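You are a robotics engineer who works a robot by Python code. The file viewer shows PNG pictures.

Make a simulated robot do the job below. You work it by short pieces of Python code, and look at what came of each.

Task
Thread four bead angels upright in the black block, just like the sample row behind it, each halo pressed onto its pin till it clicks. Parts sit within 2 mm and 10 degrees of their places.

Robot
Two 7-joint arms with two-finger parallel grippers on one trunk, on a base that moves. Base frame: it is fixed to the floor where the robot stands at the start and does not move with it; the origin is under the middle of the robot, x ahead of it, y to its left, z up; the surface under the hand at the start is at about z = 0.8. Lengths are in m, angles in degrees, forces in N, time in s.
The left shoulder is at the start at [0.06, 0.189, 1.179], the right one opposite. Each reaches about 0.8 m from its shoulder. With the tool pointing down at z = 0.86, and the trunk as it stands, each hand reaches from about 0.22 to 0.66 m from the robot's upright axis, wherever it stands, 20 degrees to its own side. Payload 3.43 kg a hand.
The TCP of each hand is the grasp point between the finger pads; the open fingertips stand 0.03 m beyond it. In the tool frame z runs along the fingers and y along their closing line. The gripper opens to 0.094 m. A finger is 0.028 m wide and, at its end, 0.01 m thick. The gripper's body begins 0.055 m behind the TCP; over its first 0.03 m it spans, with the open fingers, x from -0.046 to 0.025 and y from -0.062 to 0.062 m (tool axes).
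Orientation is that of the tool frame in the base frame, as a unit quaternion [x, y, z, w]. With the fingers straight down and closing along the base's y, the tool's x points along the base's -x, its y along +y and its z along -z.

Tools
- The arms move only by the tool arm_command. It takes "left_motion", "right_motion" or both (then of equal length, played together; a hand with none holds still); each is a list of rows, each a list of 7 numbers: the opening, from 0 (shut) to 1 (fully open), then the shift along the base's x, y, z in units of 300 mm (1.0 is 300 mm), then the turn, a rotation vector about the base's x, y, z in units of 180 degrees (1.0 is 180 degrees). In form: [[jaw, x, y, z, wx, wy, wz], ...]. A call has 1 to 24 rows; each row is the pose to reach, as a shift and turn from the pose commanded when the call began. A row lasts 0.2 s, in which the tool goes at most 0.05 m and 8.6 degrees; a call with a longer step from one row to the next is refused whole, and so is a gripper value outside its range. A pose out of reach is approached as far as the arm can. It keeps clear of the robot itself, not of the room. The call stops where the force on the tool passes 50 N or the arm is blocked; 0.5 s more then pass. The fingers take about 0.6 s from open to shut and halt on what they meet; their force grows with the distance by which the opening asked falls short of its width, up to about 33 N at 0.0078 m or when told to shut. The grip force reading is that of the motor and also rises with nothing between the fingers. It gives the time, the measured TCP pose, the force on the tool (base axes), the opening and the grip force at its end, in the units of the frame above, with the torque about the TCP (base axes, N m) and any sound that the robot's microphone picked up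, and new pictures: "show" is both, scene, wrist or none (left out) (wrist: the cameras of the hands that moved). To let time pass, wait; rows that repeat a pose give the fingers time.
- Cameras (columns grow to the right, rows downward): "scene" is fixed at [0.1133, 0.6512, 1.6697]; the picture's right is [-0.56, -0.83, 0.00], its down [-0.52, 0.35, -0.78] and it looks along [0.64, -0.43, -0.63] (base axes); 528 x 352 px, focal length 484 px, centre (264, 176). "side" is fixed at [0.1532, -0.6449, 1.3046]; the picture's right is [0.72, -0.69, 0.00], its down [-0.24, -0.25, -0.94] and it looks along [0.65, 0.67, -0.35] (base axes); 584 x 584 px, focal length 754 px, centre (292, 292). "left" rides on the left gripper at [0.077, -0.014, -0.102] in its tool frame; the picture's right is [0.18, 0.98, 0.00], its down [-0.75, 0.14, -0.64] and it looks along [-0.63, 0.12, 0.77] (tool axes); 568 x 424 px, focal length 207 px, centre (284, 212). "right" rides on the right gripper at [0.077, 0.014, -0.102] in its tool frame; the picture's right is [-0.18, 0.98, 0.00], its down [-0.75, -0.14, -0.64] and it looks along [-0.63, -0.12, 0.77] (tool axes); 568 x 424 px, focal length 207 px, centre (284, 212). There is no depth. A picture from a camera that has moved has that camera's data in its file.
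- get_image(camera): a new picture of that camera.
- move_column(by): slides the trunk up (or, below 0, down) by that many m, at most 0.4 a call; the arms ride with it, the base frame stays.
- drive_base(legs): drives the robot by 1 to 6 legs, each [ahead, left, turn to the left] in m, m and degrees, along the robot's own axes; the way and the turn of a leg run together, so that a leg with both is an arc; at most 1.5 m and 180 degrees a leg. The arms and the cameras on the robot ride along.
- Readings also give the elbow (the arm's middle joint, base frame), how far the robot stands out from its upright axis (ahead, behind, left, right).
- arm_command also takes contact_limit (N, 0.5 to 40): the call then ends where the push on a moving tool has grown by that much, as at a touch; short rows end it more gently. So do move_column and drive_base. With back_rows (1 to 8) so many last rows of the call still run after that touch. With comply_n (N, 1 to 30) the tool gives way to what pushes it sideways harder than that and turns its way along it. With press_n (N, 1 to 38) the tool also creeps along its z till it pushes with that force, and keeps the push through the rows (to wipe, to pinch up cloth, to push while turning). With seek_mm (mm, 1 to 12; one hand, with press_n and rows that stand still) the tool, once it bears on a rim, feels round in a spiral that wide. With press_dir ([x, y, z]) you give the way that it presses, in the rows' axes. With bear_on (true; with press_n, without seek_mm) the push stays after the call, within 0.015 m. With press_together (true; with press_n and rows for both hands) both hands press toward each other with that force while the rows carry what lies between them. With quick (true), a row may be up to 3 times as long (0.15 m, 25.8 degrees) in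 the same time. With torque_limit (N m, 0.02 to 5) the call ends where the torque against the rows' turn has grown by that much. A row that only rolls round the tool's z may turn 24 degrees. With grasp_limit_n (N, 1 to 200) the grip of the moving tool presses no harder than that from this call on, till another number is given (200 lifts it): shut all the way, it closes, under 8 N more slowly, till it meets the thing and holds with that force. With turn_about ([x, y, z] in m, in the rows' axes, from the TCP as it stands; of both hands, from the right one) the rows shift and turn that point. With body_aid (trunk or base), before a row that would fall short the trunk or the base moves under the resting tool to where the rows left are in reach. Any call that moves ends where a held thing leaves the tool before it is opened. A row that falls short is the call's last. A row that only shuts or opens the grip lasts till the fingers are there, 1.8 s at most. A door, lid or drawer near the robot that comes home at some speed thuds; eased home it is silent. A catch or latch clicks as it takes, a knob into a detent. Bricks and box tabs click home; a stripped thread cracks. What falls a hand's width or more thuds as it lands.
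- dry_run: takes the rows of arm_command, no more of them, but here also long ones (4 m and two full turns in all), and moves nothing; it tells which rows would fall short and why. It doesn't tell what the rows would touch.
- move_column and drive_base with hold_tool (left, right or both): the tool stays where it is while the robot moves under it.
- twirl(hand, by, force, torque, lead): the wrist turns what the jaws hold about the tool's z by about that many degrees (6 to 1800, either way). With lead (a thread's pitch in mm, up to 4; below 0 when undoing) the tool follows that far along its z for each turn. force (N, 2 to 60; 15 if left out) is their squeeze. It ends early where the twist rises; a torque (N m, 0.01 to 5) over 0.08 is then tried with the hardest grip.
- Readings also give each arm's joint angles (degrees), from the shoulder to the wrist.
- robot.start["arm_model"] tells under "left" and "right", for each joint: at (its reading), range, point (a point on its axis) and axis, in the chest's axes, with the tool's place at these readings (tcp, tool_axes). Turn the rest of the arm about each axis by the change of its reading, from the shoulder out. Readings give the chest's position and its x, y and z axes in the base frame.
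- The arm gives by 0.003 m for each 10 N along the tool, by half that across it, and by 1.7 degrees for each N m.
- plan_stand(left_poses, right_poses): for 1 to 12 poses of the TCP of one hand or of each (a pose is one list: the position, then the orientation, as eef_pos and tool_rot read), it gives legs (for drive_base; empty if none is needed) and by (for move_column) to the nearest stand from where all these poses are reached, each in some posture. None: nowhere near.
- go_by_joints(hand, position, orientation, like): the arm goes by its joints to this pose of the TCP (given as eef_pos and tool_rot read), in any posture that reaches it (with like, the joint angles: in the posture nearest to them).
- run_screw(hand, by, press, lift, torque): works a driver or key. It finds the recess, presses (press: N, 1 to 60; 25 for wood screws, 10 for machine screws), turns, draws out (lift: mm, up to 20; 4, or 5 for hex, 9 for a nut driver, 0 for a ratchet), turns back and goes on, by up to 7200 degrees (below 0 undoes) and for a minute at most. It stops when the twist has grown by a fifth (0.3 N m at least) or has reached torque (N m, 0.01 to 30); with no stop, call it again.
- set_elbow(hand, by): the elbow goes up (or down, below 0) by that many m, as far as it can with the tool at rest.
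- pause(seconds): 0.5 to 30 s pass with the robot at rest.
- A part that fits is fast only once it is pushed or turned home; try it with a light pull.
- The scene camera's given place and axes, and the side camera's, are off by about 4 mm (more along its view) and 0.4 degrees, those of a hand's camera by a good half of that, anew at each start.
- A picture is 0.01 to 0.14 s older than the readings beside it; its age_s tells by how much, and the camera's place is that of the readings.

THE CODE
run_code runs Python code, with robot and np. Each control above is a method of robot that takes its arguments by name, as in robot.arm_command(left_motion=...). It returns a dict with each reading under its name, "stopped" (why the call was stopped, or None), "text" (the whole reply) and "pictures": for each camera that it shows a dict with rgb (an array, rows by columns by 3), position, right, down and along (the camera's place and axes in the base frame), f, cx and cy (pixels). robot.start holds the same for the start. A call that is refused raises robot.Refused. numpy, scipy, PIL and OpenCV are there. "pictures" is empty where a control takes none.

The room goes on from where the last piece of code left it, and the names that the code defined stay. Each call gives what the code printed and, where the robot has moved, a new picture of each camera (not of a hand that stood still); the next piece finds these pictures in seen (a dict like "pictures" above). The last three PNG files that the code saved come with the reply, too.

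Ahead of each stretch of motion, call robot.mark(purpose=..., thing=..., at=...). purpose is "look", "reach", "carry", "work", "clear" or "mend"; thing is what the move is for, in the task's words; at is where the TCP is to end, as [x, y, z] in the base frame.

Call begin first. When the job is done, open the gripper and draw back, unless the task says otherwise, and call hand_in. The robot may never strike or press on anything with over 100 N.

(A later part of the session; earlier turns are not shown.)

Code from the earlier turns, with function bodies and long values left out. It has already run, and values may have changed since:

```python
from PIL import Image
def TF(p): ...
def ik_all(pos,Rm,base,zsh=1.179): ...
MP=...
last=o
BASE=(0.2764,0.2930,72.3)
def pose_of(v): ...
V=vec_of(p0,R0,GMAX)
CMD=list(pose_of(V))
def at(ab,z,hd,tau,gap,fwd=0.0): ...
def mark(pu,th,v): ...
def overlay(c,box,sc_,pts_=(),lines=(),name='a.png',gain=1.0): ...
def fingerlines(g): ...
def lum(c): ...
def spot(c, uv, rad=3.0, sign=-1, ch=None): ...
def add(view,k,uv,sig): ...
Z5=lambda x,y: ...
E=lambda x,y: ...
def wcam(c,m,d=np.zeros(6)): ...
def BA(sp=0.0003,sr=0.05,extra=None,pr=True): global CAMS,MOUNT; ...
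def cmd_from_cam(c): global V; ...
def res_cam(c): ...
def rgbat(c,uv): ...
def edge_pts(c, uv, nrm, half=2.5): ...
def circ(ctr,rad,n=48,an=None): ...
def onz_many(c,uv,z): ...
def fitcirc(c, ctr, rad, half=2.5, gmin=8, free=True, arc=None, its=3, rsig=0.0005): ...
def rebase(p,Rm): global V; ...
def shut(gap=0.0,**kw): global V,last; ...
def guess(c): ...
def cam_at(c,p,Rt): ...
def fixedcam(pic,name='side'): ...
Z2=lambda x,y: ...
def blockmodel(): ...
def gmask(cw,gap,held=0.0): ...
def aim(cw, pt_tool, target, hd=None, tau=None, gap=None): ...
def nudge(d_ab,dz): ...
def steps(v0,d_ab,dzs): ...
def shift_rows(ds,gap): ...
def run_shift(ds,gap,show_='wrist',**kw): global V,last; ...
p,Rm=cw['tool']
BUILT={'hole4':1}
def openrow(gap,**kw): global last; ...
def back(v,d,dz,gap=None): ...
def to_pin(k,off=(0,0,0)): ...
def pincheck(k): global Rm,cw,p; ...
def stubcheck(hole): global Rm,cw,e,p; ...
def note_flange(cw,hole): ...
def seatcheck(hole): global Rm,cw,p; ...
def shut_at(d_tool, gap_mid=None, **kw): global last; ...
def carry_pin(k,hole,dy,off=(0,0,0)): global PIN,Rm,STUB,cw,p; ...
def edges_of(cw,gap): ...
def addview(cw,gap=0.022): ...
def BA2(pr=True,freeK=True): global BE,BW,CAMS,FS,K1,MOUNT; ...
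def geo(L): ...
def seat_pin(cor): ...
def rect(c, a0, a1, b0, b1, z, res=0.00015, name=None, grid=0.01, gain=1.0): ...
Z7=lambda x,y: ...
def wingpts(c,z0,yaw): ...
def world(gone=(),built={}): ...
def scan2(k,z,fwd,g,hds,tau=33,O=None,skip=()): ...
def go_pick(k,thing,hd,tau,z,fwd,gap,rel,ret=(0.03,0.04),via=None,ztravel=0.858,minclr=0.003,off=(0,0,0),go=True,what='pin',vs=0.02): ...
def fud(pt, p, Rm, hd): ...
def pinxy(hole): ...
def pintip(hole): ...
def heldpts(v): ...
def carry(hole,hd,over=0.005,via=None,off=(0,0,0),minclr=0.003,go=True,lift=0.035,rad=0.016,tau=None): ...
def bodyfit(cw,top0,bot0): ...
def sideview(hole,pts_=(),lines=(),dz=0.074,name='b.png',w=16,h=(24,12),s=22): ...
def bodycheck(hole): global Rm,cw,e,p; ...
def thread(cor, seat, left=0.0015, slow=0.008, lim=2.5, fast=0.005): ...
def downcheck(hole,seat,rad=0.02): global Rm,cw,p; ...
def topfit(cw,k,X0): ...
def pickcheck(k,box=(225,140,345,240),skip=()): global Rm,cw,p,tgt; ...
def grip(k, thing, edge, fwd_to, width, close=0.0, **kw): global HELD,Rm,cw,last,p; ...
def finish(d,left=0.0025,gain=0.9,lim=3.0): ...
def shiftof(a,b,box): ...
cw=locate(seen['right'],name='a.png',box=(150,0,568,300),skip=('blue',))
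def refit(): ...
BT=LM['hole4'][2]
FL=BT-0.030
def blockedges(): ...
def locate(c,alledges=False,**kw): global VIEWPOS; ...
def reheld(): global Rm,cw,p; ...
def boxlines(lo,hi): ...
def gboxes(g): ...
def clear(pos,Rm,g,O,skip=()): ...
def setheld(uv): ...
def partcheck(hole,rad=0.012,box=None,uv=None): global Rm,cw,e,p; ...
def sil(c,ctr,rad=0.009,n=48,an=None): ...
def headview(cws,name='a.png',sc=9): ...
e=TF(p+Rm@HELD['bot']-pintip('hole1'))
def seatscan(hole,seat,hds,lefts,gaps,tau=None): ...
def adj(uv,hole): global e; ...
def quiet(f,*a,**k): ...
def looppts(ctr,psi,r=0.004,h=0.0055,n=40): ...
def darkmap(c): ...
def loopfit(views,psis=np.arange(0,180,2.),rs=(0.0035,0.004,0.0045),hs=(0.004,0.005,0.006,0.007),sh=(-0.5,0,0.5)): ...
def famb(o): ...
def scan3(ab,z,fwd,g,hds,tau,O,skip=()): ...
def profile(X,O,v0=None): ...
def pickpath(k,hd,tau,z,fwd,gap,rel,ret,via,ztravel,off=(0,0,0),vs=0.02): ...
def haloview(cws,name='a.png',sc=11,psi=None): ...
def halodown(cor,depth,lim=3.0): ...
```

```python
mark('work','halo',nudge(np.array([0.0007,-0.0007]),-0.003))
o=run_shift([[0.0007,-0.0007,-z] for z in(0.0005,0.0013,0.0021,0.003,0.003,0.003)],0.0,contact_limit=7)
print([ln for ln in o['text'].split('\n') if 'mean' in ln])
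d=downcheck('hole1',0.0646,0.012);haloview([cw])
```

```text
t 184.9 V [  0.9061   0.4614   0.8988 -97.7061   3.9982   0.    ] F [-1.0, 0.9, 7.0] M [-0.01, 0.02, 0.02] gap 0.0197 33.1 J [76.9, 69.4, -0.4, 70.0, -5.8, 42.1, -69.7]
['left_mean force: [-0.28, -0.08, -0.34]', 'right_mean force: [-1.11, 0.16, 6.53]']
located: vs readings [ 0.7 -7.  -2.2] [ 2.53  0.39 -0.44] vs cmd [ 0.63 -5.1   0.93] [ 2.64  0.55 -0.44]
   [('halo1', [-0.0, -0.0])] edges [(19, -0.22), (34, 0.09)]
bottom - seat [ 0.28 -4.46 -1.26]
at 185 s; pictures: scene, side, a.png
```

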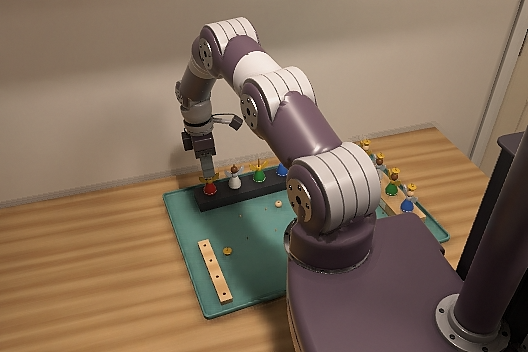

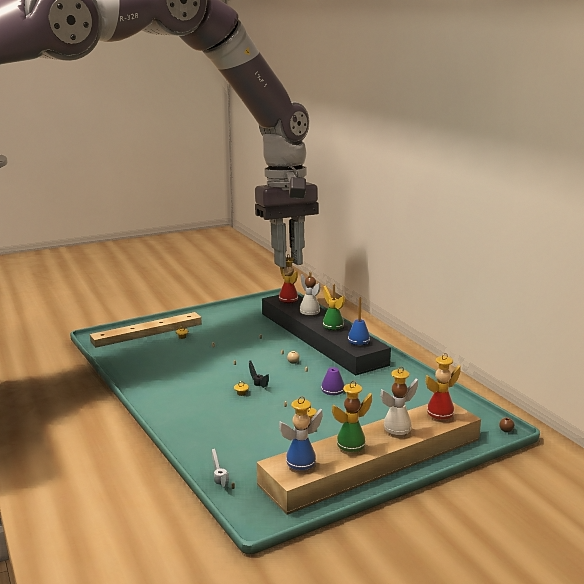

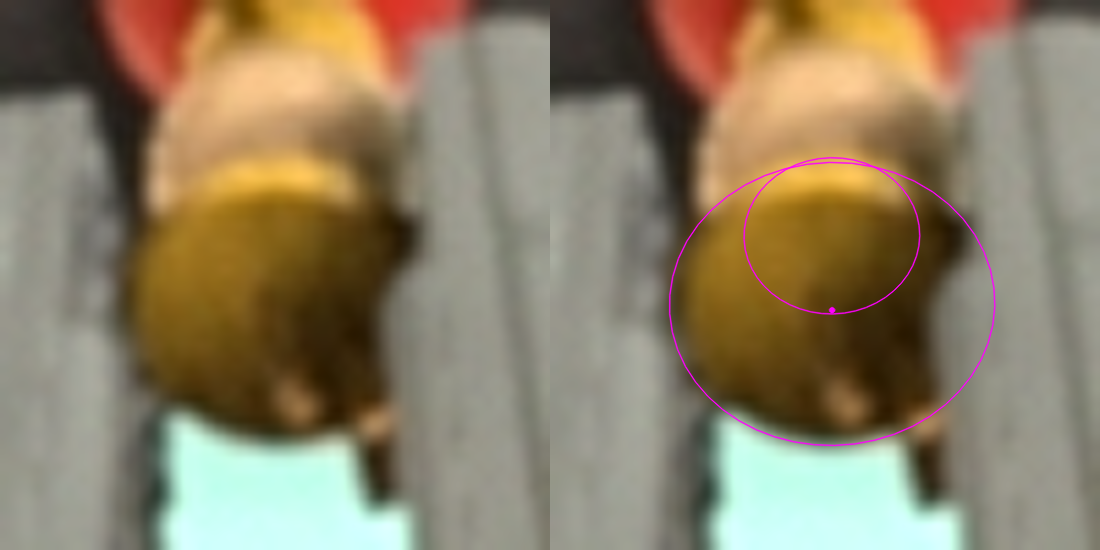

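```python
o2=robot.get_image(camera='right');c_new=o2['pictures']['right']
cw=locate(c_new,name='c.png',box=(150,0,568,260),sc_=2,hide=[HELD['bot']+circ([0,0,0.005],0.012,12)@CMD[1]])
print(last['right_eef_pos'],last['right_tool_rot'])
sideview('hole1',[pintip('hole1')],[],h=(16,18))
```

```text
located: vs readings [-0.4 -0.3  0.3] [-0.05 -0.17 -0.02] vs cmd [-0.88  5.4   2.02] [-2.58 -0.56  0.42]
   [('halo1', [-0.0, -0.0])] edges [(19, 0.02), (33, 0.06)]
[0.9817, 0.2384, 0.9321] [-0.571, 0.821, -0.021, -0.027]
at 185 s; pictures: c.png, b.png
```

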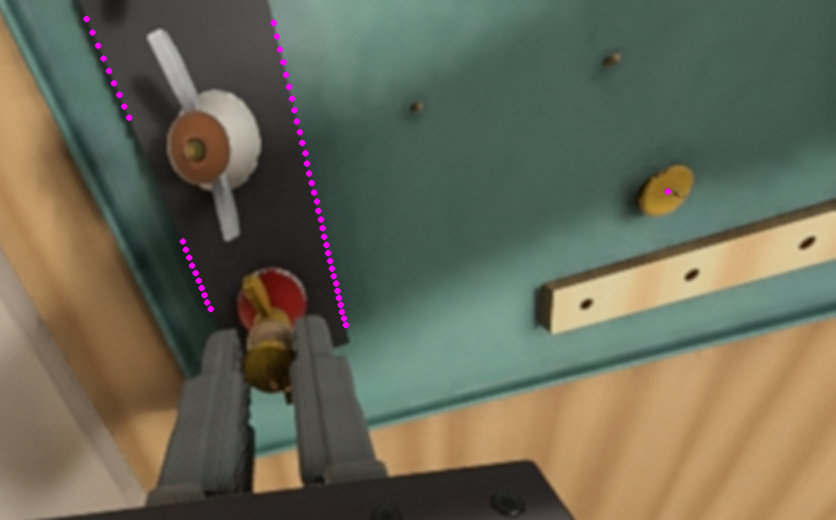

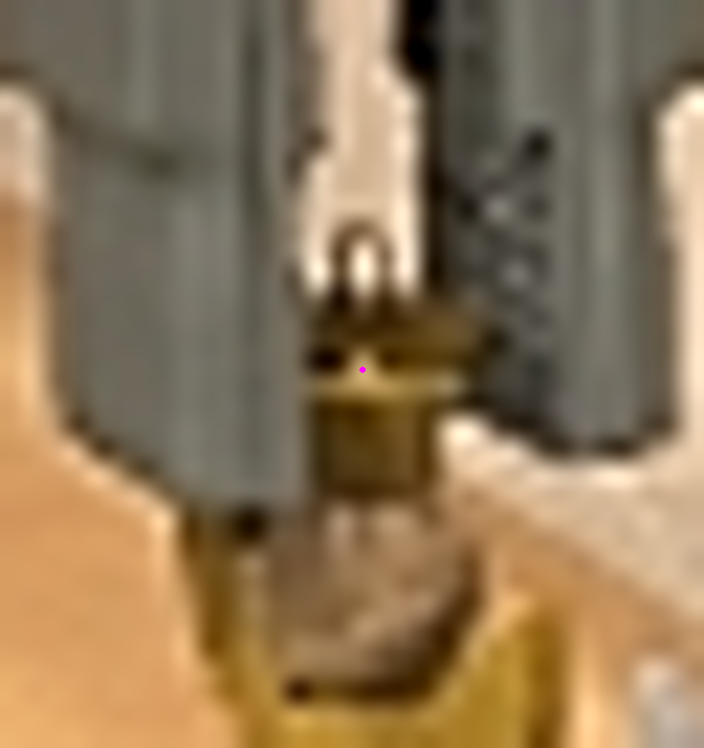

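```python
p,Rm=cw['tool'];rebase(p,Rm);PRE=cw;print(TF(p+Rm@HELD['bot']-np.array([*pinxy('hole1')[:2],BT]))*1000)
mark('work','halo',nudge(np.array([0,0]),0.002))
o=run_shift([[0,0,z] for z in(0.002,0.0035,0.0047,0.0047,0.0047)],0.0)
print([ln for ln in o['text'].split('\n') if 'right_mean' in ln],o['right_eef_pos'])
cw=locate(o['pictures']['right'],name=None,hide=[HELD['bot']+circ([0,0,0.005],0.012,12)@CMD[1]]);print(TF(cw['tool'][0]-p)*1000)
Image.fromarray(np.hstack([overlay(c_,(255,125,320,205),9,name=None,gain=1.3) for c_ in(PRE,cw)])).save('a.png')
SIDE0=seen['side']
```

```text
[-0.47184446  0.79422753 65.94875916]
t 186.0 V [  0.9058   0.4617   0.9065 -97.719    3.9366   0.    ] F [-0.3, 0.1, -0.4] M [-0.02, 0.04, -0.01] gap 0.0197 32.9 J [76.9, 69.0, -0.3, 70.3, -5.8, 42.1, -69.8]
['right_mean force: [0.21, 0.04, -0.6]'] [0.9828, 0.2379, 0.9345]
located: vs readings [-0.6  0.2 -0.4] [-0.02 -0.14  0.03] vs cmd [ 0.28 -0.17 -3.38] [-0.01  0.09  0.  ]
   [('halo1', [-0.0, -0.0])] edges [(22, -0.0), (33, 0.08)]
[ 0.32957292 -0.16680396  1.32830753]
at 186 s; pictures: scene, side, a.png
```

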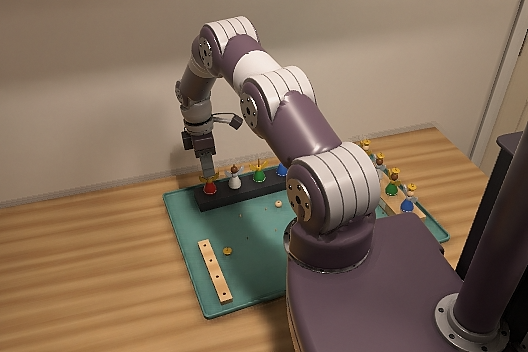

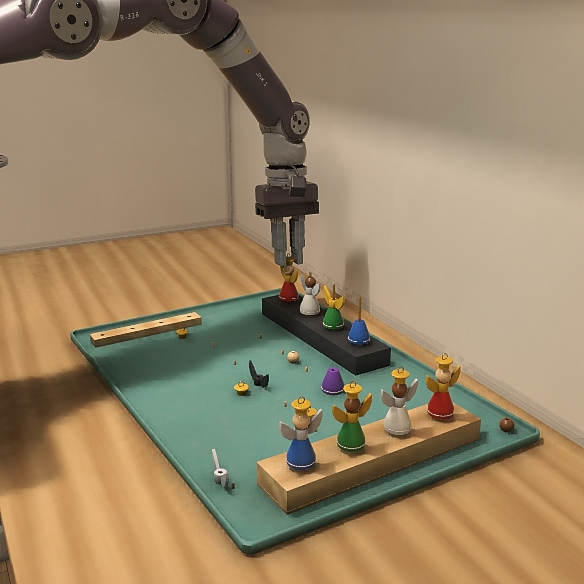

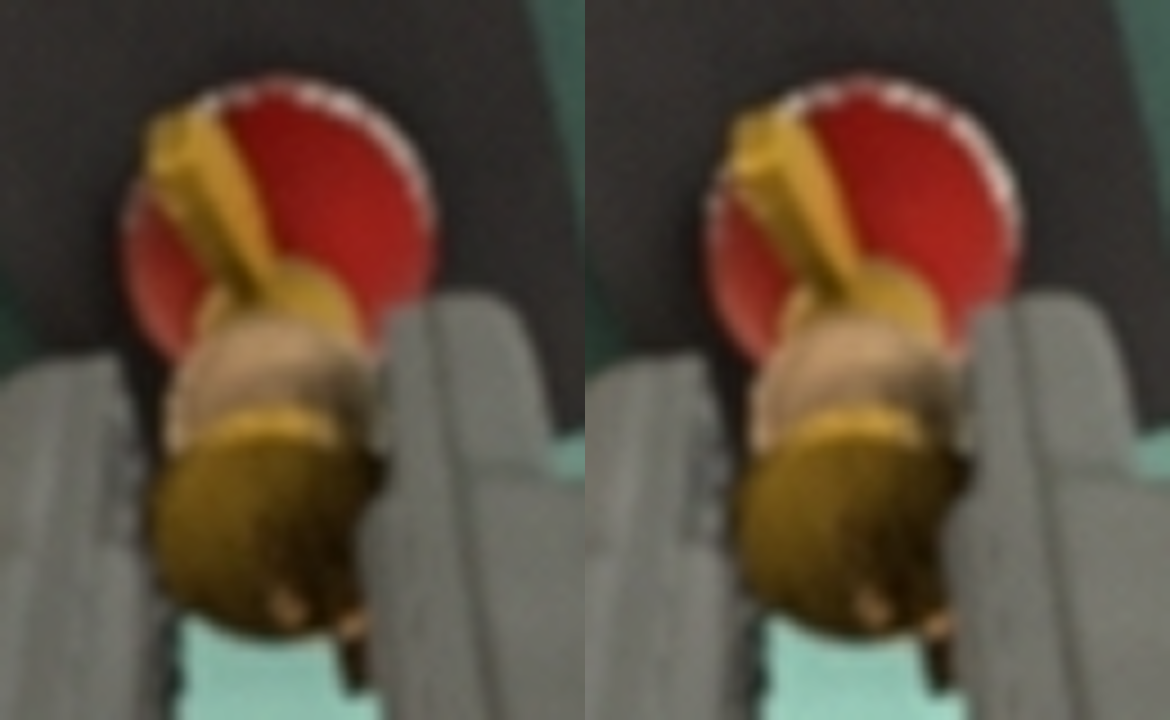

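```python
p,Rm=cw['tool'];rebase(p,Rm)
mark('work','halo',nudge(np.array([0.0001,-0.0004]),-0.002))
o=run_shift([[0.0001,-0.0004,-0.0012],[0.0001,-0.0004,-0.0021]],0.0,show_='none')
V[2]=BT+0.0659+0.0027;CMD[:]=pose_of(V)
BUILT['hole1']=5
PHA=[(0.006,0),(0.006,0.009),(0.0105,0.009),(0.0105,0.012),(0.004,0.012),(0.004,0.021)]
via=[np.array([0.84,0.465,0.925,-86,4,0.031])]
X=pickpath('halo1',-68,4,FL+0.008,0.0125,0.033,0.030,(0.0,0.027),via,0.862)
```

```text
t 186.9 V [  0.9062   0.4612   0.901  -97.7162   3.9558   0.    ] F [0.9, -0.8, 2.8] M [-0.07, 0.0, 0.0] gap 0.0197 32.7 J [76.8, 69.2, -0.3, 70.1, -5.9, 42.0, -69.7]
4:Ahole1 3:Ahole1 3:Ahole1 17:Ahole1 46:Ahole1 62:halo1 42:halo1 24:halo1 13:halo1 6:halo1 6:halo1 6:halo1
at 187 s; pictures: scene, side
```

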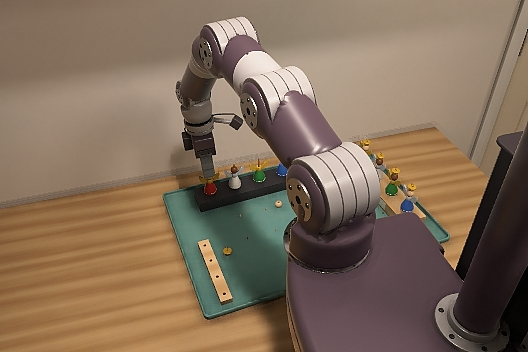

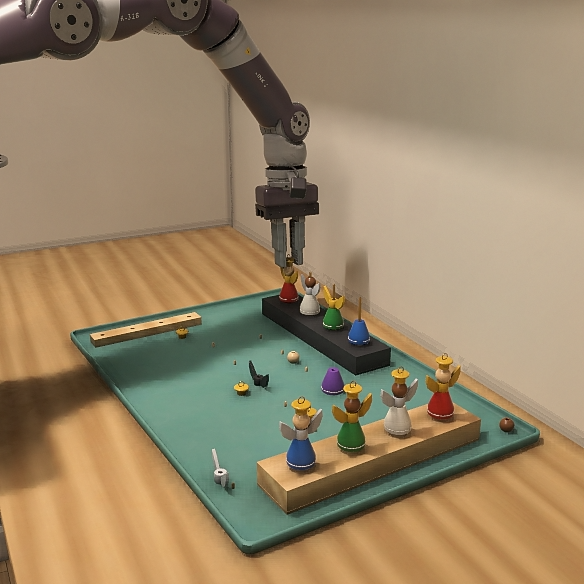

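```python
via=[np.array([0.85,0.465,0.935,-87,4,0.034])]
X=pickpath('halo1',-68,4,FL+0.008,0.0125,0.033,0.034,(0.0,0.038),via,0.862)
go_pick('halo1','halo',-68,4,FL+0.008,0.0125,0.033,0.034,ret=(0.0,0.038),via=via,ztravel=0.862,what='halo',minclr=0.005)
```

```text
6:Ahole1 6:Ahole1 9:Ahole1 15:Ahole1 35:Ahole1 68:Ahole1 47:halo1 27:halo1 14:halo1 7:halo1 6:halo1 6:halo1
rows 12 clearance 5.6 mm Ahole1 row 1.3
open: gap 0.0336 [-0.1, -0.4, 0.1] None []
t 190.1 V [ 7.084e-01  4.754e-01  8.111e-01 -6.800e+01  4.000e+00  3.300e-02] res [ 0.99 -1.76 -0.48  0.09 -0.23 -0.03] F [0.2, -0.4, 0.5] gap 0.0336 0.1 J [69.4, 44.2, 47.1, 85.2, -54.0, 4.7, -42.5] chest z 1.2385
at 190 s; pictures: scene, right, side
```

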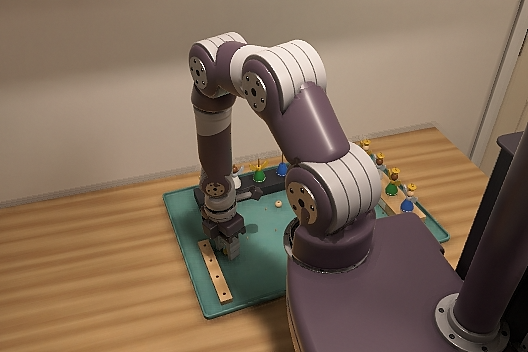

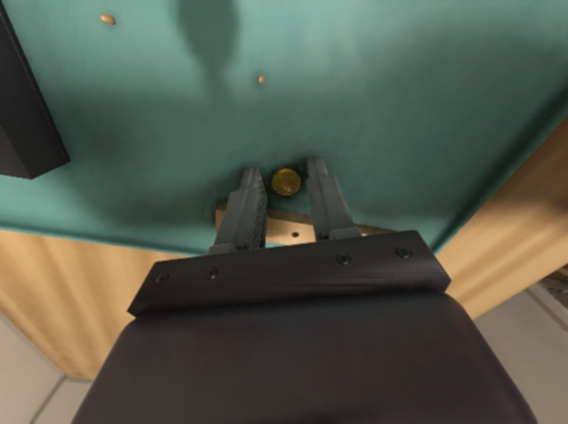

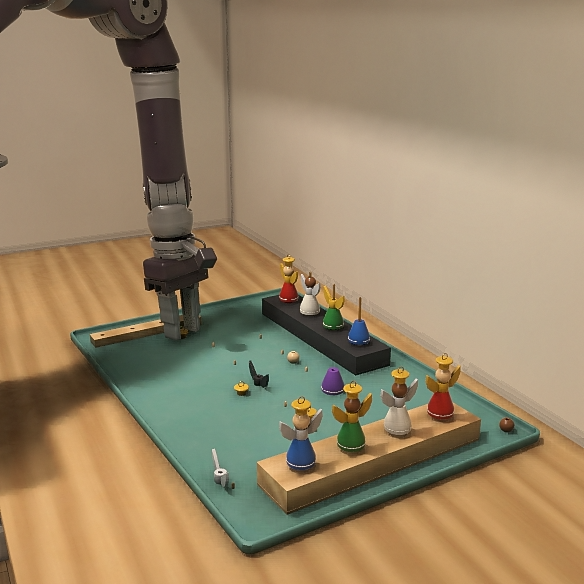

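```python
pickcheck('halo1',box=(240,125,335,215))
cs=fixedcam(seen['side']);overlay(cs,(255,240,385,370),7,name='b.png',gain=1.2)
```

```text
located: vs readings [ 0.  -0.2 -0.1] [-0.    0.03 -0.04] vs cmd [-0.07 -0.   -0.42] [ 0.19 -0.12 -0.03]
   [] edges [(4, 0.01)]
halo1 seen - map [-0.08  0.44  0.  ] ahead, across, up [12.09  0.33  3.02] edge over floor 7.6
at 190 s; pictures: a.png, b.png
```

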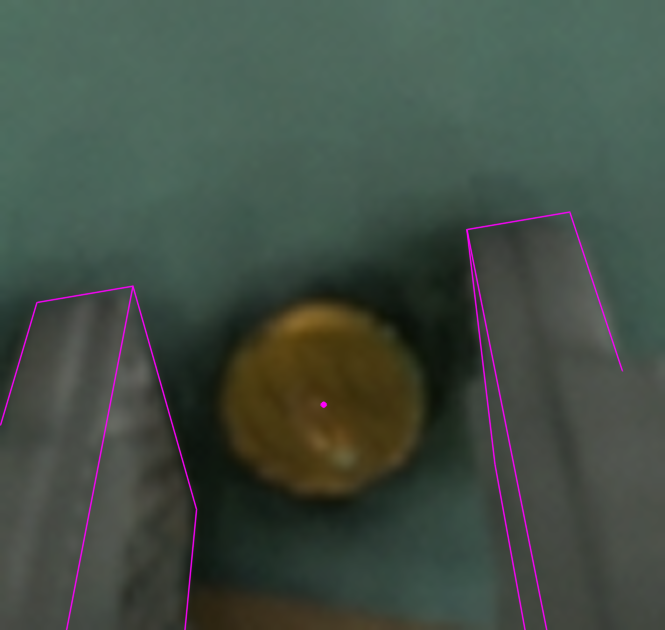

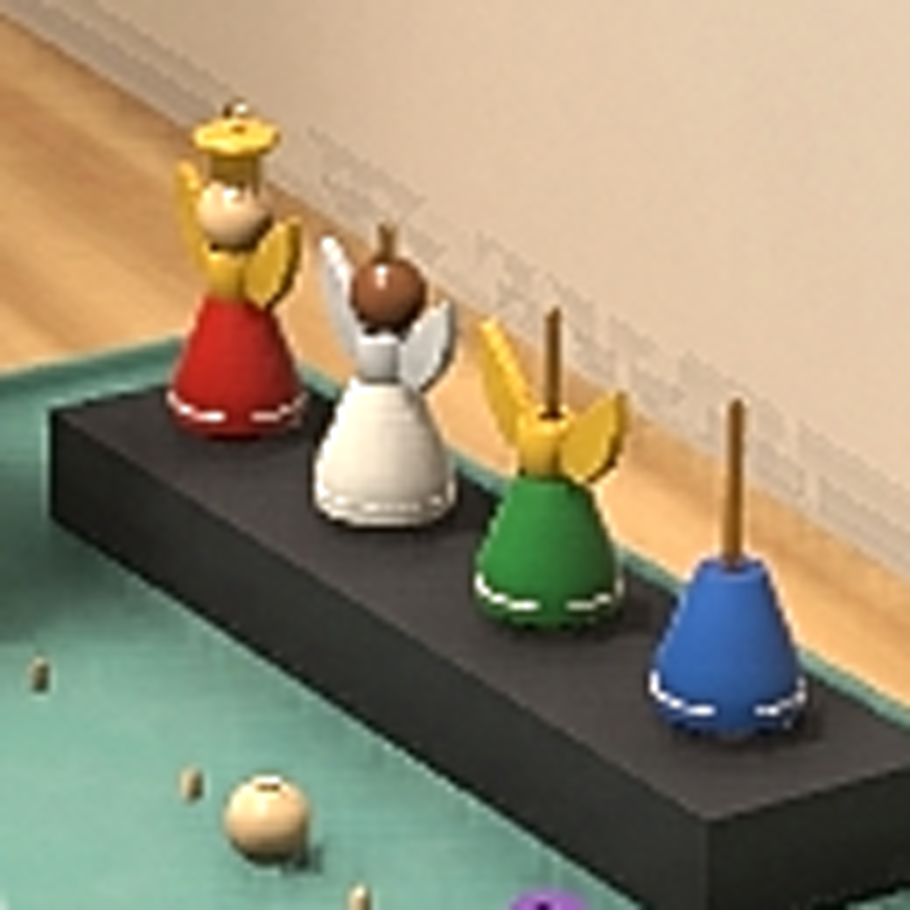

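```python
grip('halo1','halo',0.0033,0.0122,0.021,grasp_limit_n=30)
haloview([cw],psi=144)
```

```text
shut: gap 0.0196 force 32.7 [0.2, -0.1, 0.4] None
located: vs readings [0. 0. 0.] [0. 0. 0.] vs cmd [-1.04  0.47  1.24] [-0.09  0.12  0.07]
   [] edges []
held: top px [286.15 183.69] moved [-1.12 -0.41  0.  ] ahead, across, up [12.98  0.42  6.06] edge over floor 4.5
at 192 s; pictures: scene, right, side, a.png
```

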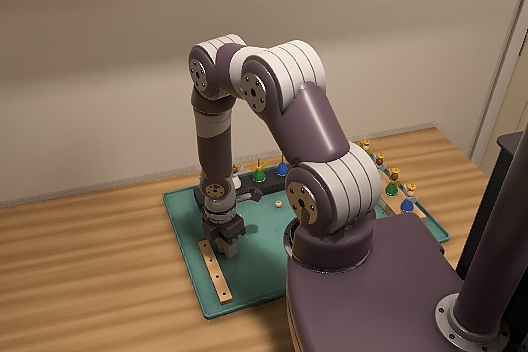

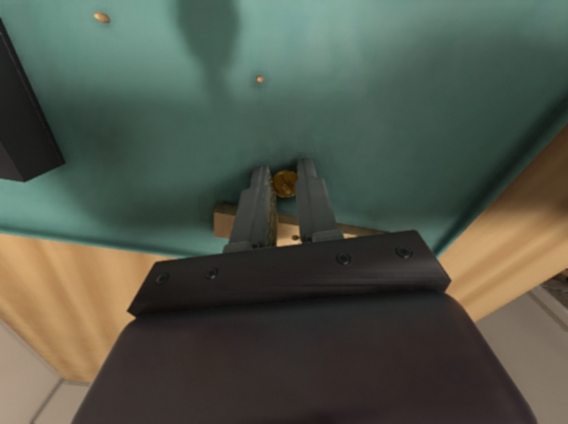

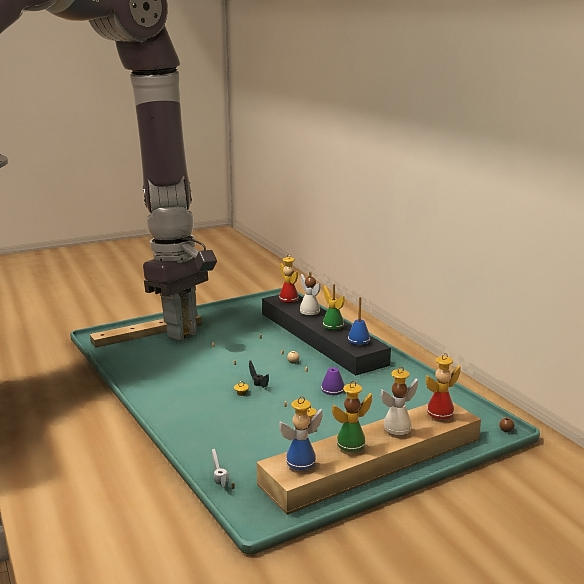

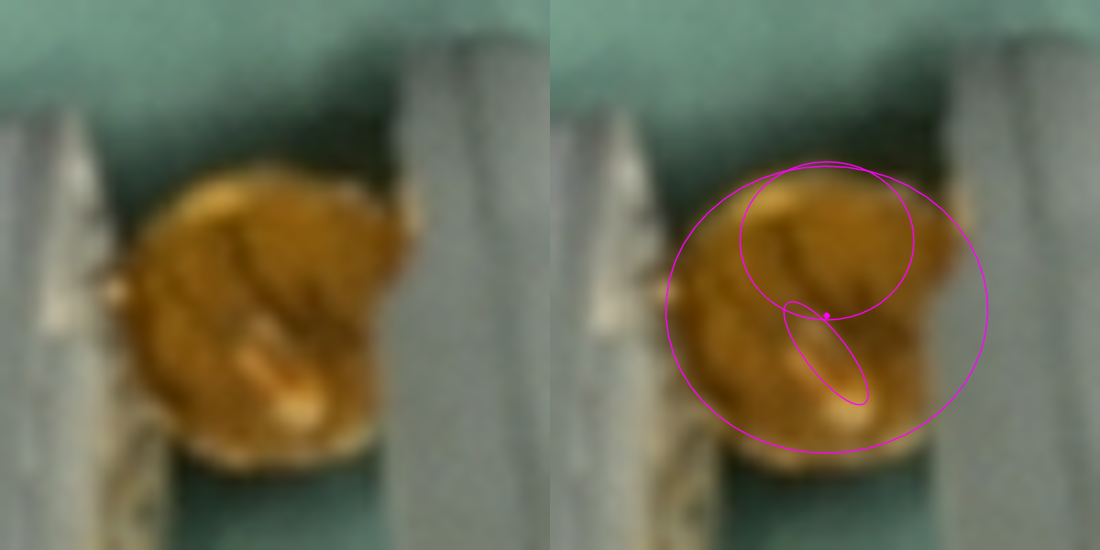

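```python
setheld((285.65,184.3))
carry('hole2',-121,rad=0.011,lift=0.05,over=0.005)
```

```text
[12.56 -0.02  6.06]
rows 15 clearance 10.3 mm Ahole2 row 15.7
held part clearance 5.0 Ahole2
t 194.8 V [   0.9116    0.3905    0.9166 -121.        3.9083    0.    ] res [ 3.95 -1.6  -0.5  -0.26  0.04 -0.1 ] F [-0.5, 0.2, 0.4] gap 0.0196 32.5 J [84.8, 71.3, -7.6, 74.2, -5.2, 44.2, -54.9] chest z 1.24
at 195 s; pictures: scene, right, side
```

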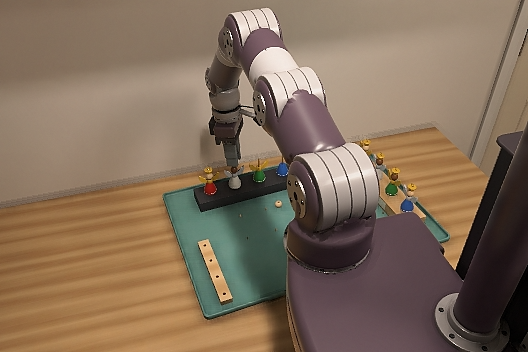

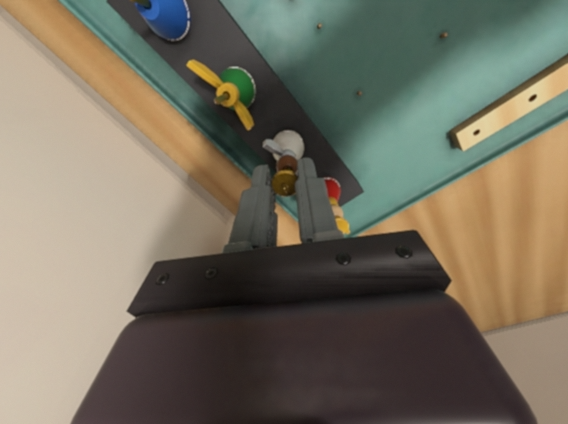

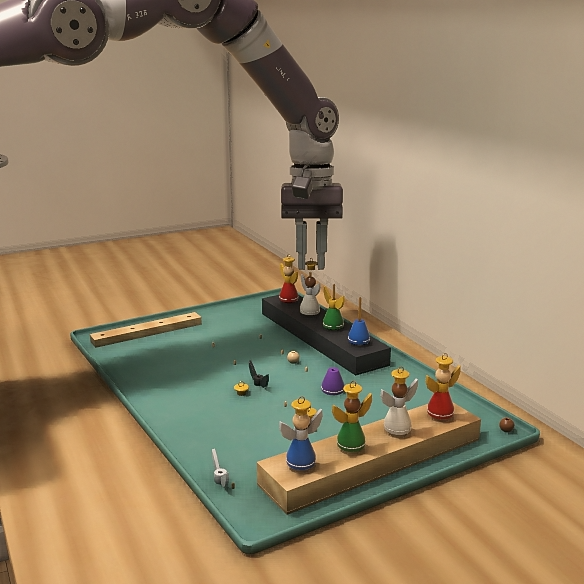

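```python
partcheck('hole2',rad=0.012);haloview([cw],psi=90.6)
```

```text
located: vs readings [-1.  -0.5 -0.7] [-0.03  0.01  0.03] vs cmd [ 1.76  0.08 -1.42] [-0.24 -0.01 -0.08]
   [] edges [(26, 0.04), (7, -0.01)]
top px fit [284.97 183.68] used [285.65 184.3 ] bottom - tip [1.74 0.07 3.62]
at 195 s; pictures: c.png, b.png, a.png
```

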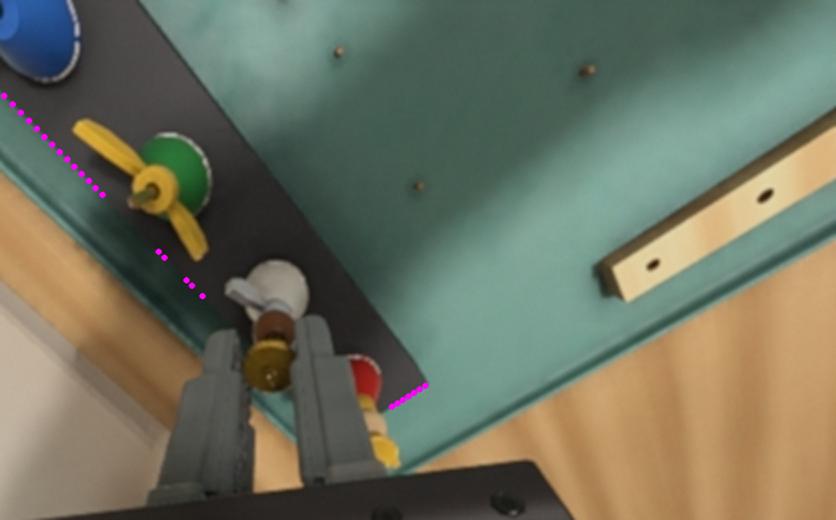

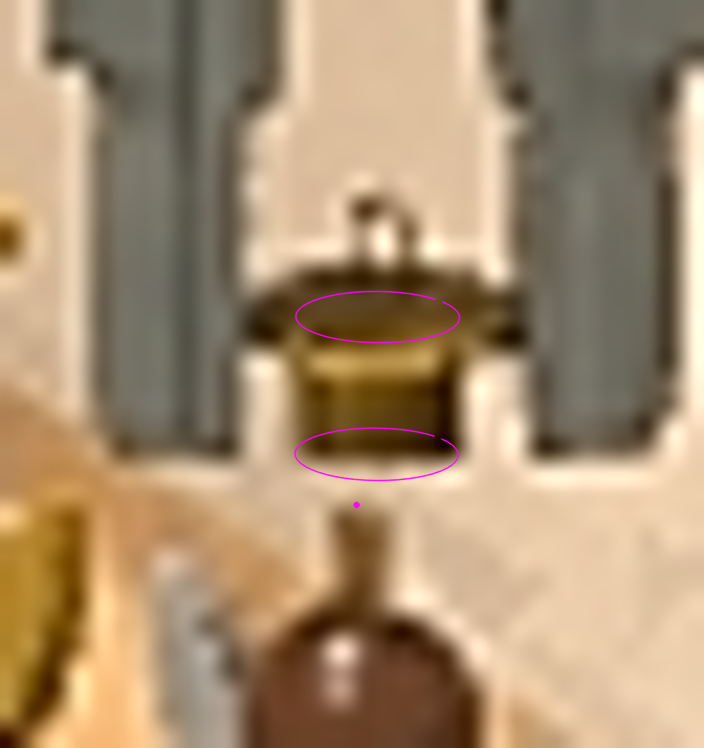

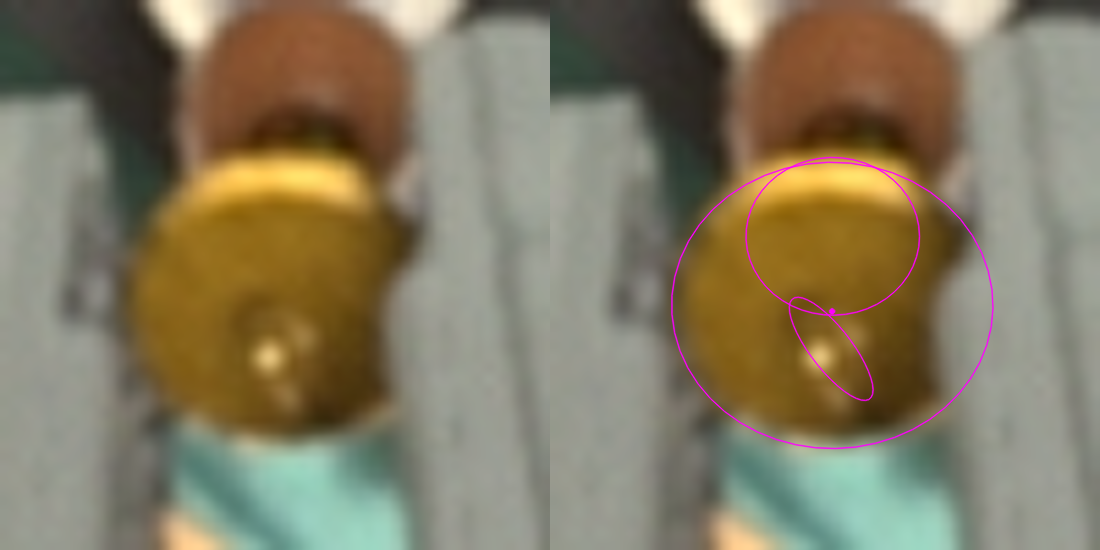

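```python
o=halodown([-0.0014,0.0],0.011,lim=6.0)
print(o['right_eef_pos'])
PRE=locate(o['pictures']['right'],name=None,hide=[HELD['bot']+circ([0,0,0.005],0.012,12)@CMD[1]]);cw=PRE;p,Rm=cw['tool']
print('bottom over block',np.round(TF(p+Rm@HELD['bot']-np.array([*pinxy('hole2')[:2],BT]))*1000,2));haloview([cw])
```

```text
t 197.5 V [   0.9119    0.3906    0.9006 -121.0759    4.107     0.    ] F [1.5, 1.6, 5.3] M [0.01, -0.03, -0.02] gap 0.0196 33.0 J [84.9, 72.6, -7.0, 73.6, -5.2, 42.8, -55.0]
heard: snap
[0.9669, 0.1696, 0.9343]
located: vs readings [ 0. -0. -0.] [-0.01  0.    0.01] vs cmd [-0.1  -0.83  2.75] [ 0.19 -0.22  0.07]
   [] edges [(27, -0.0), (7, -0.04)]
bottom over block [ 0.27 -0.75 65.69]
at 197 s; pictures: scene, right, side, a.png
```

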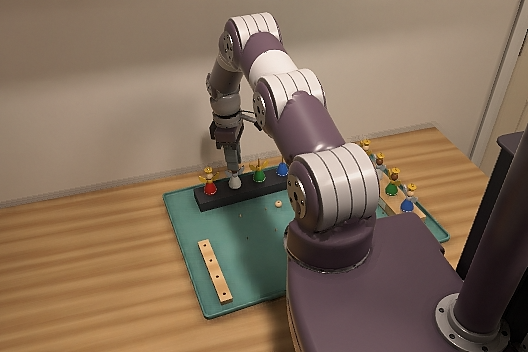

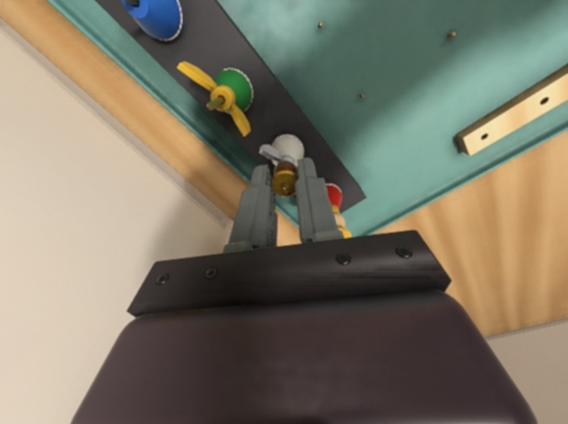

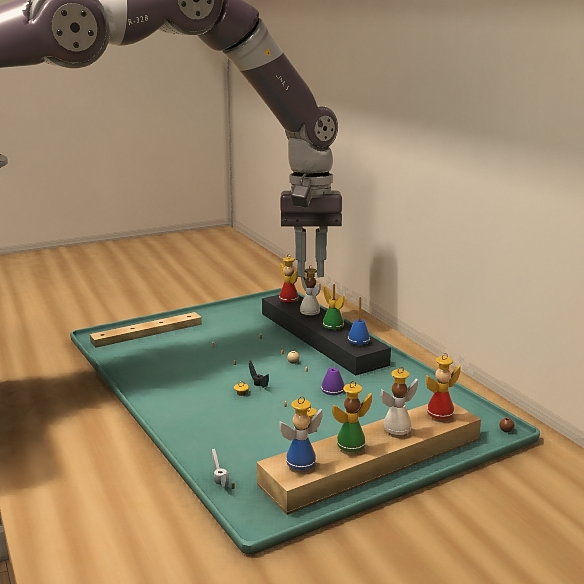

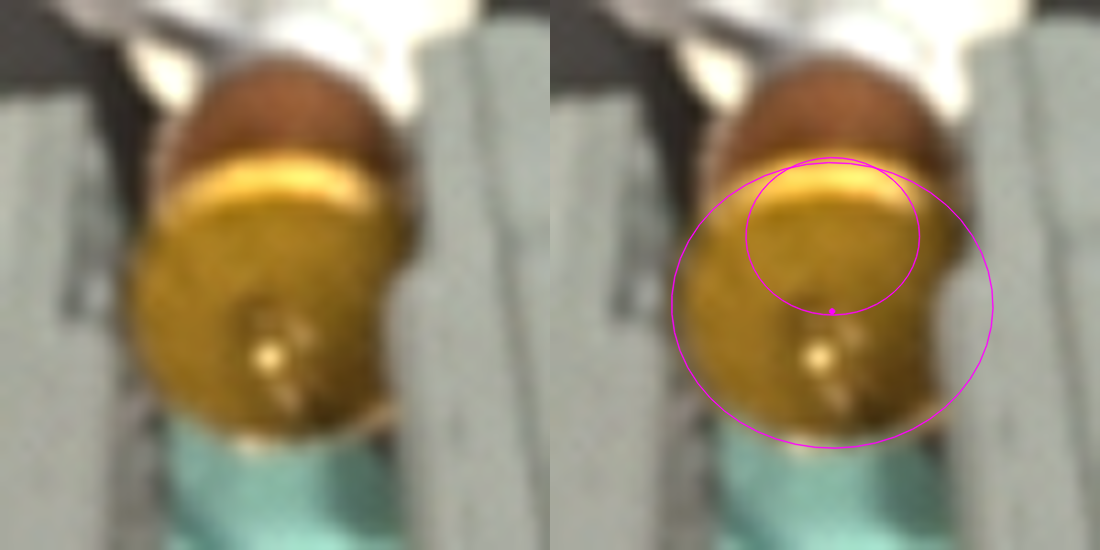

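```python
def pulltest(hole,up=0.0043,lat=(0,0)):
    global cw,p,Rm
    p0=PRE['tool'][0];z0=last['right_eef_pos'][2]
    mark('work','halo',nudge(np.array(lat),up))
    o=run_shift([[lat[0],lat[1],z] for z in(up*0.45,up*0.8,up)],0.0)
    cw=locate(o['pictures']['right'],name=None,hide=[HELD['bot']+circ([0,0,0.005],0.012,12)@CMD[1]]);p,Rm=cw['tool'];print('rose',np.round(TF(p-p0)*1000,2),'by readings %.1f'%((o['right_eef_pos'][2]-z0)*1000))
    Image.fromarray(np.hstack([overlay(c_,(255,125,320,205),9,name=None,gain=1.2) for c_ in(PRE,cw)])).save('a.png')
pulltest('hole2',0.0045,(0.0,0.0004))
```

```text
t 198.3 V [   0.9119    0.391     0.9051 -121.0759    4.107     0.    ] F [-0.6, -0.7, -0.3] M [0.03, -0.05, 0.01] gap 0.0196 32.8 J [84.7, 72.1, -6.9, 73.9, -5.2, 42.9, -54.8]
located: vs readings [-1.1 -0.4 -0.7] [-0.02  0.02  0.01] vs cmd [-0.59 -0.46 -0.39] [ 0.03 -0.07  0.07]
   [] edges [(33, 0.03), (7, -0.01)]
rose [-0.4   0.86  1.41] by readings 2.6
at 198 s; pictures: scene, side, a.png
```

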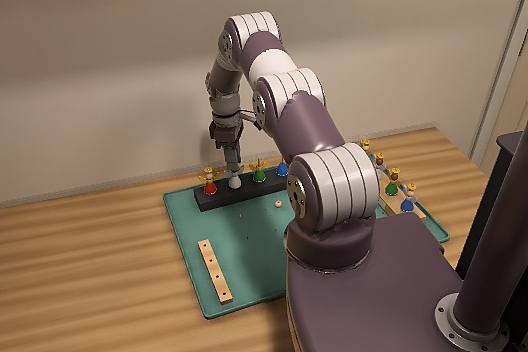

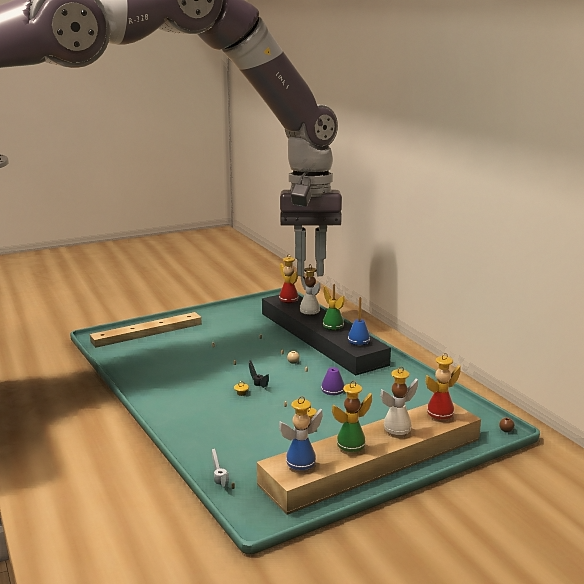

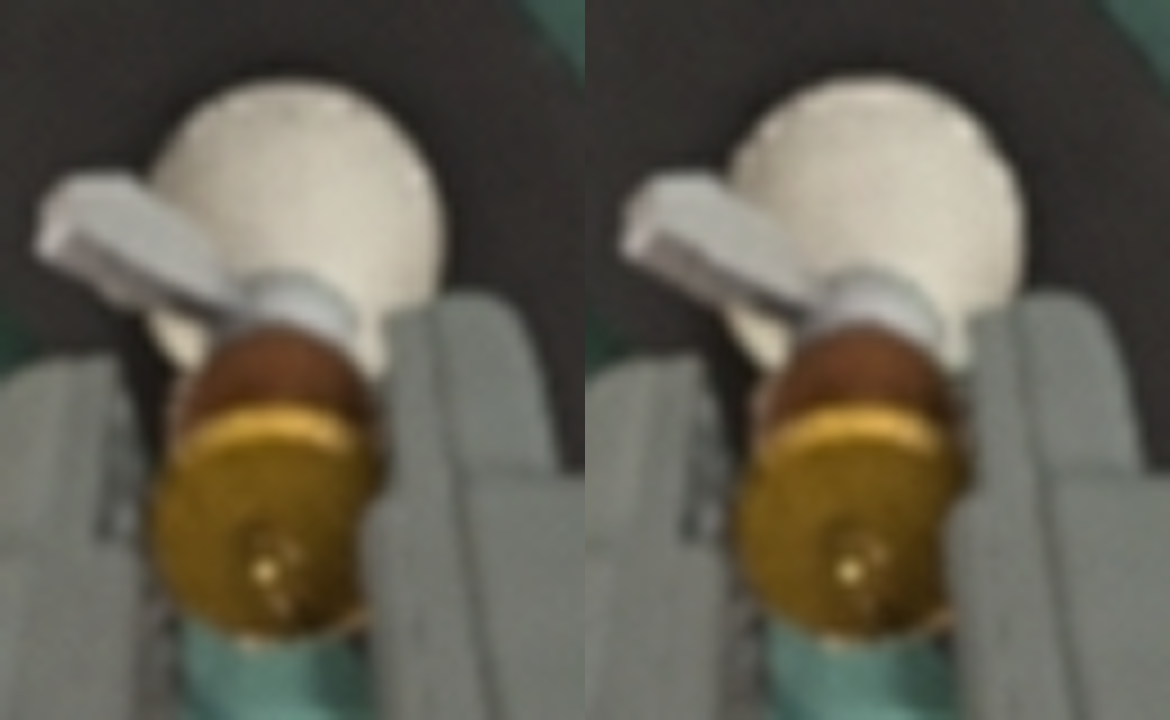

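```python
BUILT['hole2']=5
import warnings;warnings.filterwarnings('ignore')
def okJ(o):
    if not len(o): return o
    return o[(abs(o[:,4])<162)&(o[:,5]>-112)&(o[:,5]<53)&(abs(o[:,6])<169)&(abs(o[:,0])<127)]
def baseat(back_,right=0.0):
    h=np.radians(BASE[2]);return (BASE[0]-back_*np.cos(h)+right*np.sin(h),BASE[1]-back_*np.sin(h)-right*np.cos(h),BASE[2])
poses={'S2':at(MP['S2'],FL+0.011,-96,8,0.016,0.033),'w4':at(MP['hole4'],0.882,-89.4,8,0,0.033),'w4hi':at(MP['hole4'],0.925,-89.4,8,0,0.033),
 'L2-':at(MP['headL2'],FL+0.002,-50,33,0,0),'h4-':at(MP['hole4'],0.917,-55,33,0,0),'L2+':at(MP['headL2'],FL+0.002,55,33,0,0),'h4+':at(MP['hole4'],0.917,60,33,0,0),
 'D2':at(MP['headD2'],FL+0.002,35,33,0,0),'h3+':at(MP['hole3'],0.917,60,33,0,0),'ha3':at(MP['hole3'],0.917,120,4,0,0.013),'ha4':at(MP['hole4'],0.917,-170,4,0,0.013)}
for bk in(0.15,0.20,0.24,0.28):
  for zsh in(1.2393,):
    B_=baseat(bk);h=np.radians(B_[2]);sh=TF(np.array([B_[0]+0.0589*np.cos(h)+0.1897*np.sin(h),B_[1]+0.0589*np.sin(h)-0.1897*np.cos(h),0]));print('back',bk,'shoulder',np.round(sh[:2],3),zsh)
    for k,v in poses.items():
        o_,d=ik_all(*pose_of(v),B_,zsh);o2=okJ(o_);f1=o2[o2[:,5]>0] if len(o2) else o2;f2=o2[o2[:,5]<=0] if len(o2) else o2
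        print('   %-5s d=%.3f F1 %2d %s | F2 %2d %s'%(k,d,len(f1),np.round(f1[len(f1)//2]).astype(int) if len(f1) else '',len(f2),np.round(f2[len(f2)//2]).astype(int) if len(f2) else ''))
```

```text
back 0.15 shoulder [0.386 0.239] 1.2393
   S2    d=0.303 F1 12 [ 114   32   65   91 -146   13   34] | F2 11 [ 114   32   65   91   34  -13 -146]
   w4    d=0.537 F1  6 [ 79  69  13  54 -11  45 -76] | F2  0 
   w4hi  d=0.529 F1  3 [ 79  59  21  52 -11  49 -77] | F2  0 
   L2-   d=0.448 F1 15 [ 64  49  65  44 -74  33 -41] | F2 15 [ 64  49  65  44 106 -33 139]
   h4-   d=0.479 F1 13 [ 73  42  57  39 -51  40 -73] | F2 13 [ 73  42  57  39 129 -40 107]
   L2+   d=0.435 F1 15 [92 48 64 50 88 29 35] | F2 13 [  92   46   69   45  -95  -29 -141]
   h4+   d=0.487 F1 13 [97 44 57 35 48 44 72] | F2 13 [  97   44   57   35 -132  -44 -108]
   D2    d=0.612 F1  0  | F2  0 
   h3+   d=0.477 F1 13 [88 41 58 38 52 38 76] | F2 13 [  88   41   58   38 -128  -38 -104]
   ha3   d=0.538 F1  4 [79 74 -7 67  5 48 63] | F2  0 
   ha4   d=0.543 F1  1 [84 70  3 59 -1 52 -9] | F2  0 
back 0.2 shoulder [0.382 0.19 ] 1.2393
   S2    d=0.291 F1 11 [ 102   27   73   88 -140   12   40] | F2 10 [ 102   30   68   92   34  -14 -135]
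   w4    d=0.549 F1  3 [ 74  70  15  46 -10  50 -72] | F2  0 
   w4hi  d=0.541 F1  3 [ 74  70   0  62 -10  50 -72] | F2  0 
   L2-   d=0.470 F1 16 [ 57  55  55  46 -66  36 -43] | F2 16 [ 57  55  55  46 114 -36 137]
   h4-   d=0.496 F1 11 [ 67  47  51  38 -48  44 -72] | F2 12 [ 67  47  51  38 132 -44 108]
   L2+   d=0.436 F1 17 [84 48 63 51 96 26 34] | F2 14 [  84   47   68   45  -88  -26 -141]
   h4+   d=0.484 F1 15 [91 44 54 40 52 39 74] | F2 15 [  91   44   54   40 -128  -39 -106]
   D2    d=0.591 F1  6 [115 116 -25  33  41  49  89] | F2 11 [ 115  105    4   11 -141  -52  -88]
   h3+   d=0.481 F1 13 [82 43 56 39 53 35 80] | F2 13 [  82   43   56   39 -127  -35 -100]
   ha3   d=0.550 F1  2 [ 73  86 -26  70   5  51  68] | F2  0 
   ha4   d=0.550 F1  0  | F2  0 
back 0.24 shoulder [0.378 0.15 ] 1.2393
   S2    d=0.287 F1 10 [  92   28   71   91 -141   13   51] | F2  9 [  92   28   71   91   39  -13 -129]
   w4    d=0.561 F1  1 [ 70  79   2  50 -10  52 -69] | F2  0 
   w4hi  d=0.553 F1  0  | F2  0 
   L2-   d=0.490 F1 13 [ 53  59  55  36 -57  40 -50] | F2 13 [ 53  59  55  36 123 -40 130]
   h4-   d=0.513 F1  8 [ 63  54  38  44 -47  47 -69] | F2 11 [ 63  52  49  32 136 -49 107]
   L2+   d=0.442 F1 16 [78 48 65 47 98 24 38] | F2 15 [  78   47   69   42  -87  -24 -137]
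   h4+   d=0.485 F1 15 [86 44 54 40 53 37 77] | F2 15 [  86   44   54   40 -127  -37 -103]
   D2    d=0.576 F1  9 [112  90  18  21  45  42  86] | F2  9 [ 112   90   18   21 -135  -42  -94]
   h3+   d=0.488 F1 13 [78 44 56 36 51 34 86] | F2 13 [  78   44   56   36 -129  -34  -94]
   ha3   d=0.562 F1  0  | F2  0 
   ha4   d=0.559 F1  0  | F2  0 
back 0.28 shoulder [0.375 0.11 ] 1.2393
   S2    d=0.289 F1 10 [  81   29   70   91 -137   12   58] | F2  9 [  81   29   70   91   43  -12 -122]
   w4    d=0.576 F1  0  | F2  0 
   w4hi  d=0.568 F1  0  | F2  0 
   L2-   d=0.512 F1 11 [ 49  65  48  33 -51  44 -53] | F2 11 [ 49  65  48  33 129 -44 127]
   h4-   d=0.532 F1  5 [ 59  62  27  45 -45  50 -68] | F2 10 [ 59  59  39  33 138 -53 108]
   L2+   d=0.450 F1 15 [72 50 64 45 99 22 43] | F2 15 [  72   50   64   45  -81  -22 -137]
   h4+   d=0.489 F1 13 [81 44 55 36 51 35 83] | F2 13 [  81   44   55   36 -129  -35  -97]
   D2    d=0.564 F1  8 [107  83  26  24  49  37  85] | F2  8 [ 107   83   26   24 -131  -37  -95]
   h3+   d=0.498 F1 12 [73 48 50 39 52 31 90] | F2 12 [  73   48   50   39 -128  -31  -90]
   ha3   d=0.578 F1  0  | F2  0 
   ha4   d=0.571 F1  0  | F2  0
at 198 s; pictures: none, as the robot has not moved
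```

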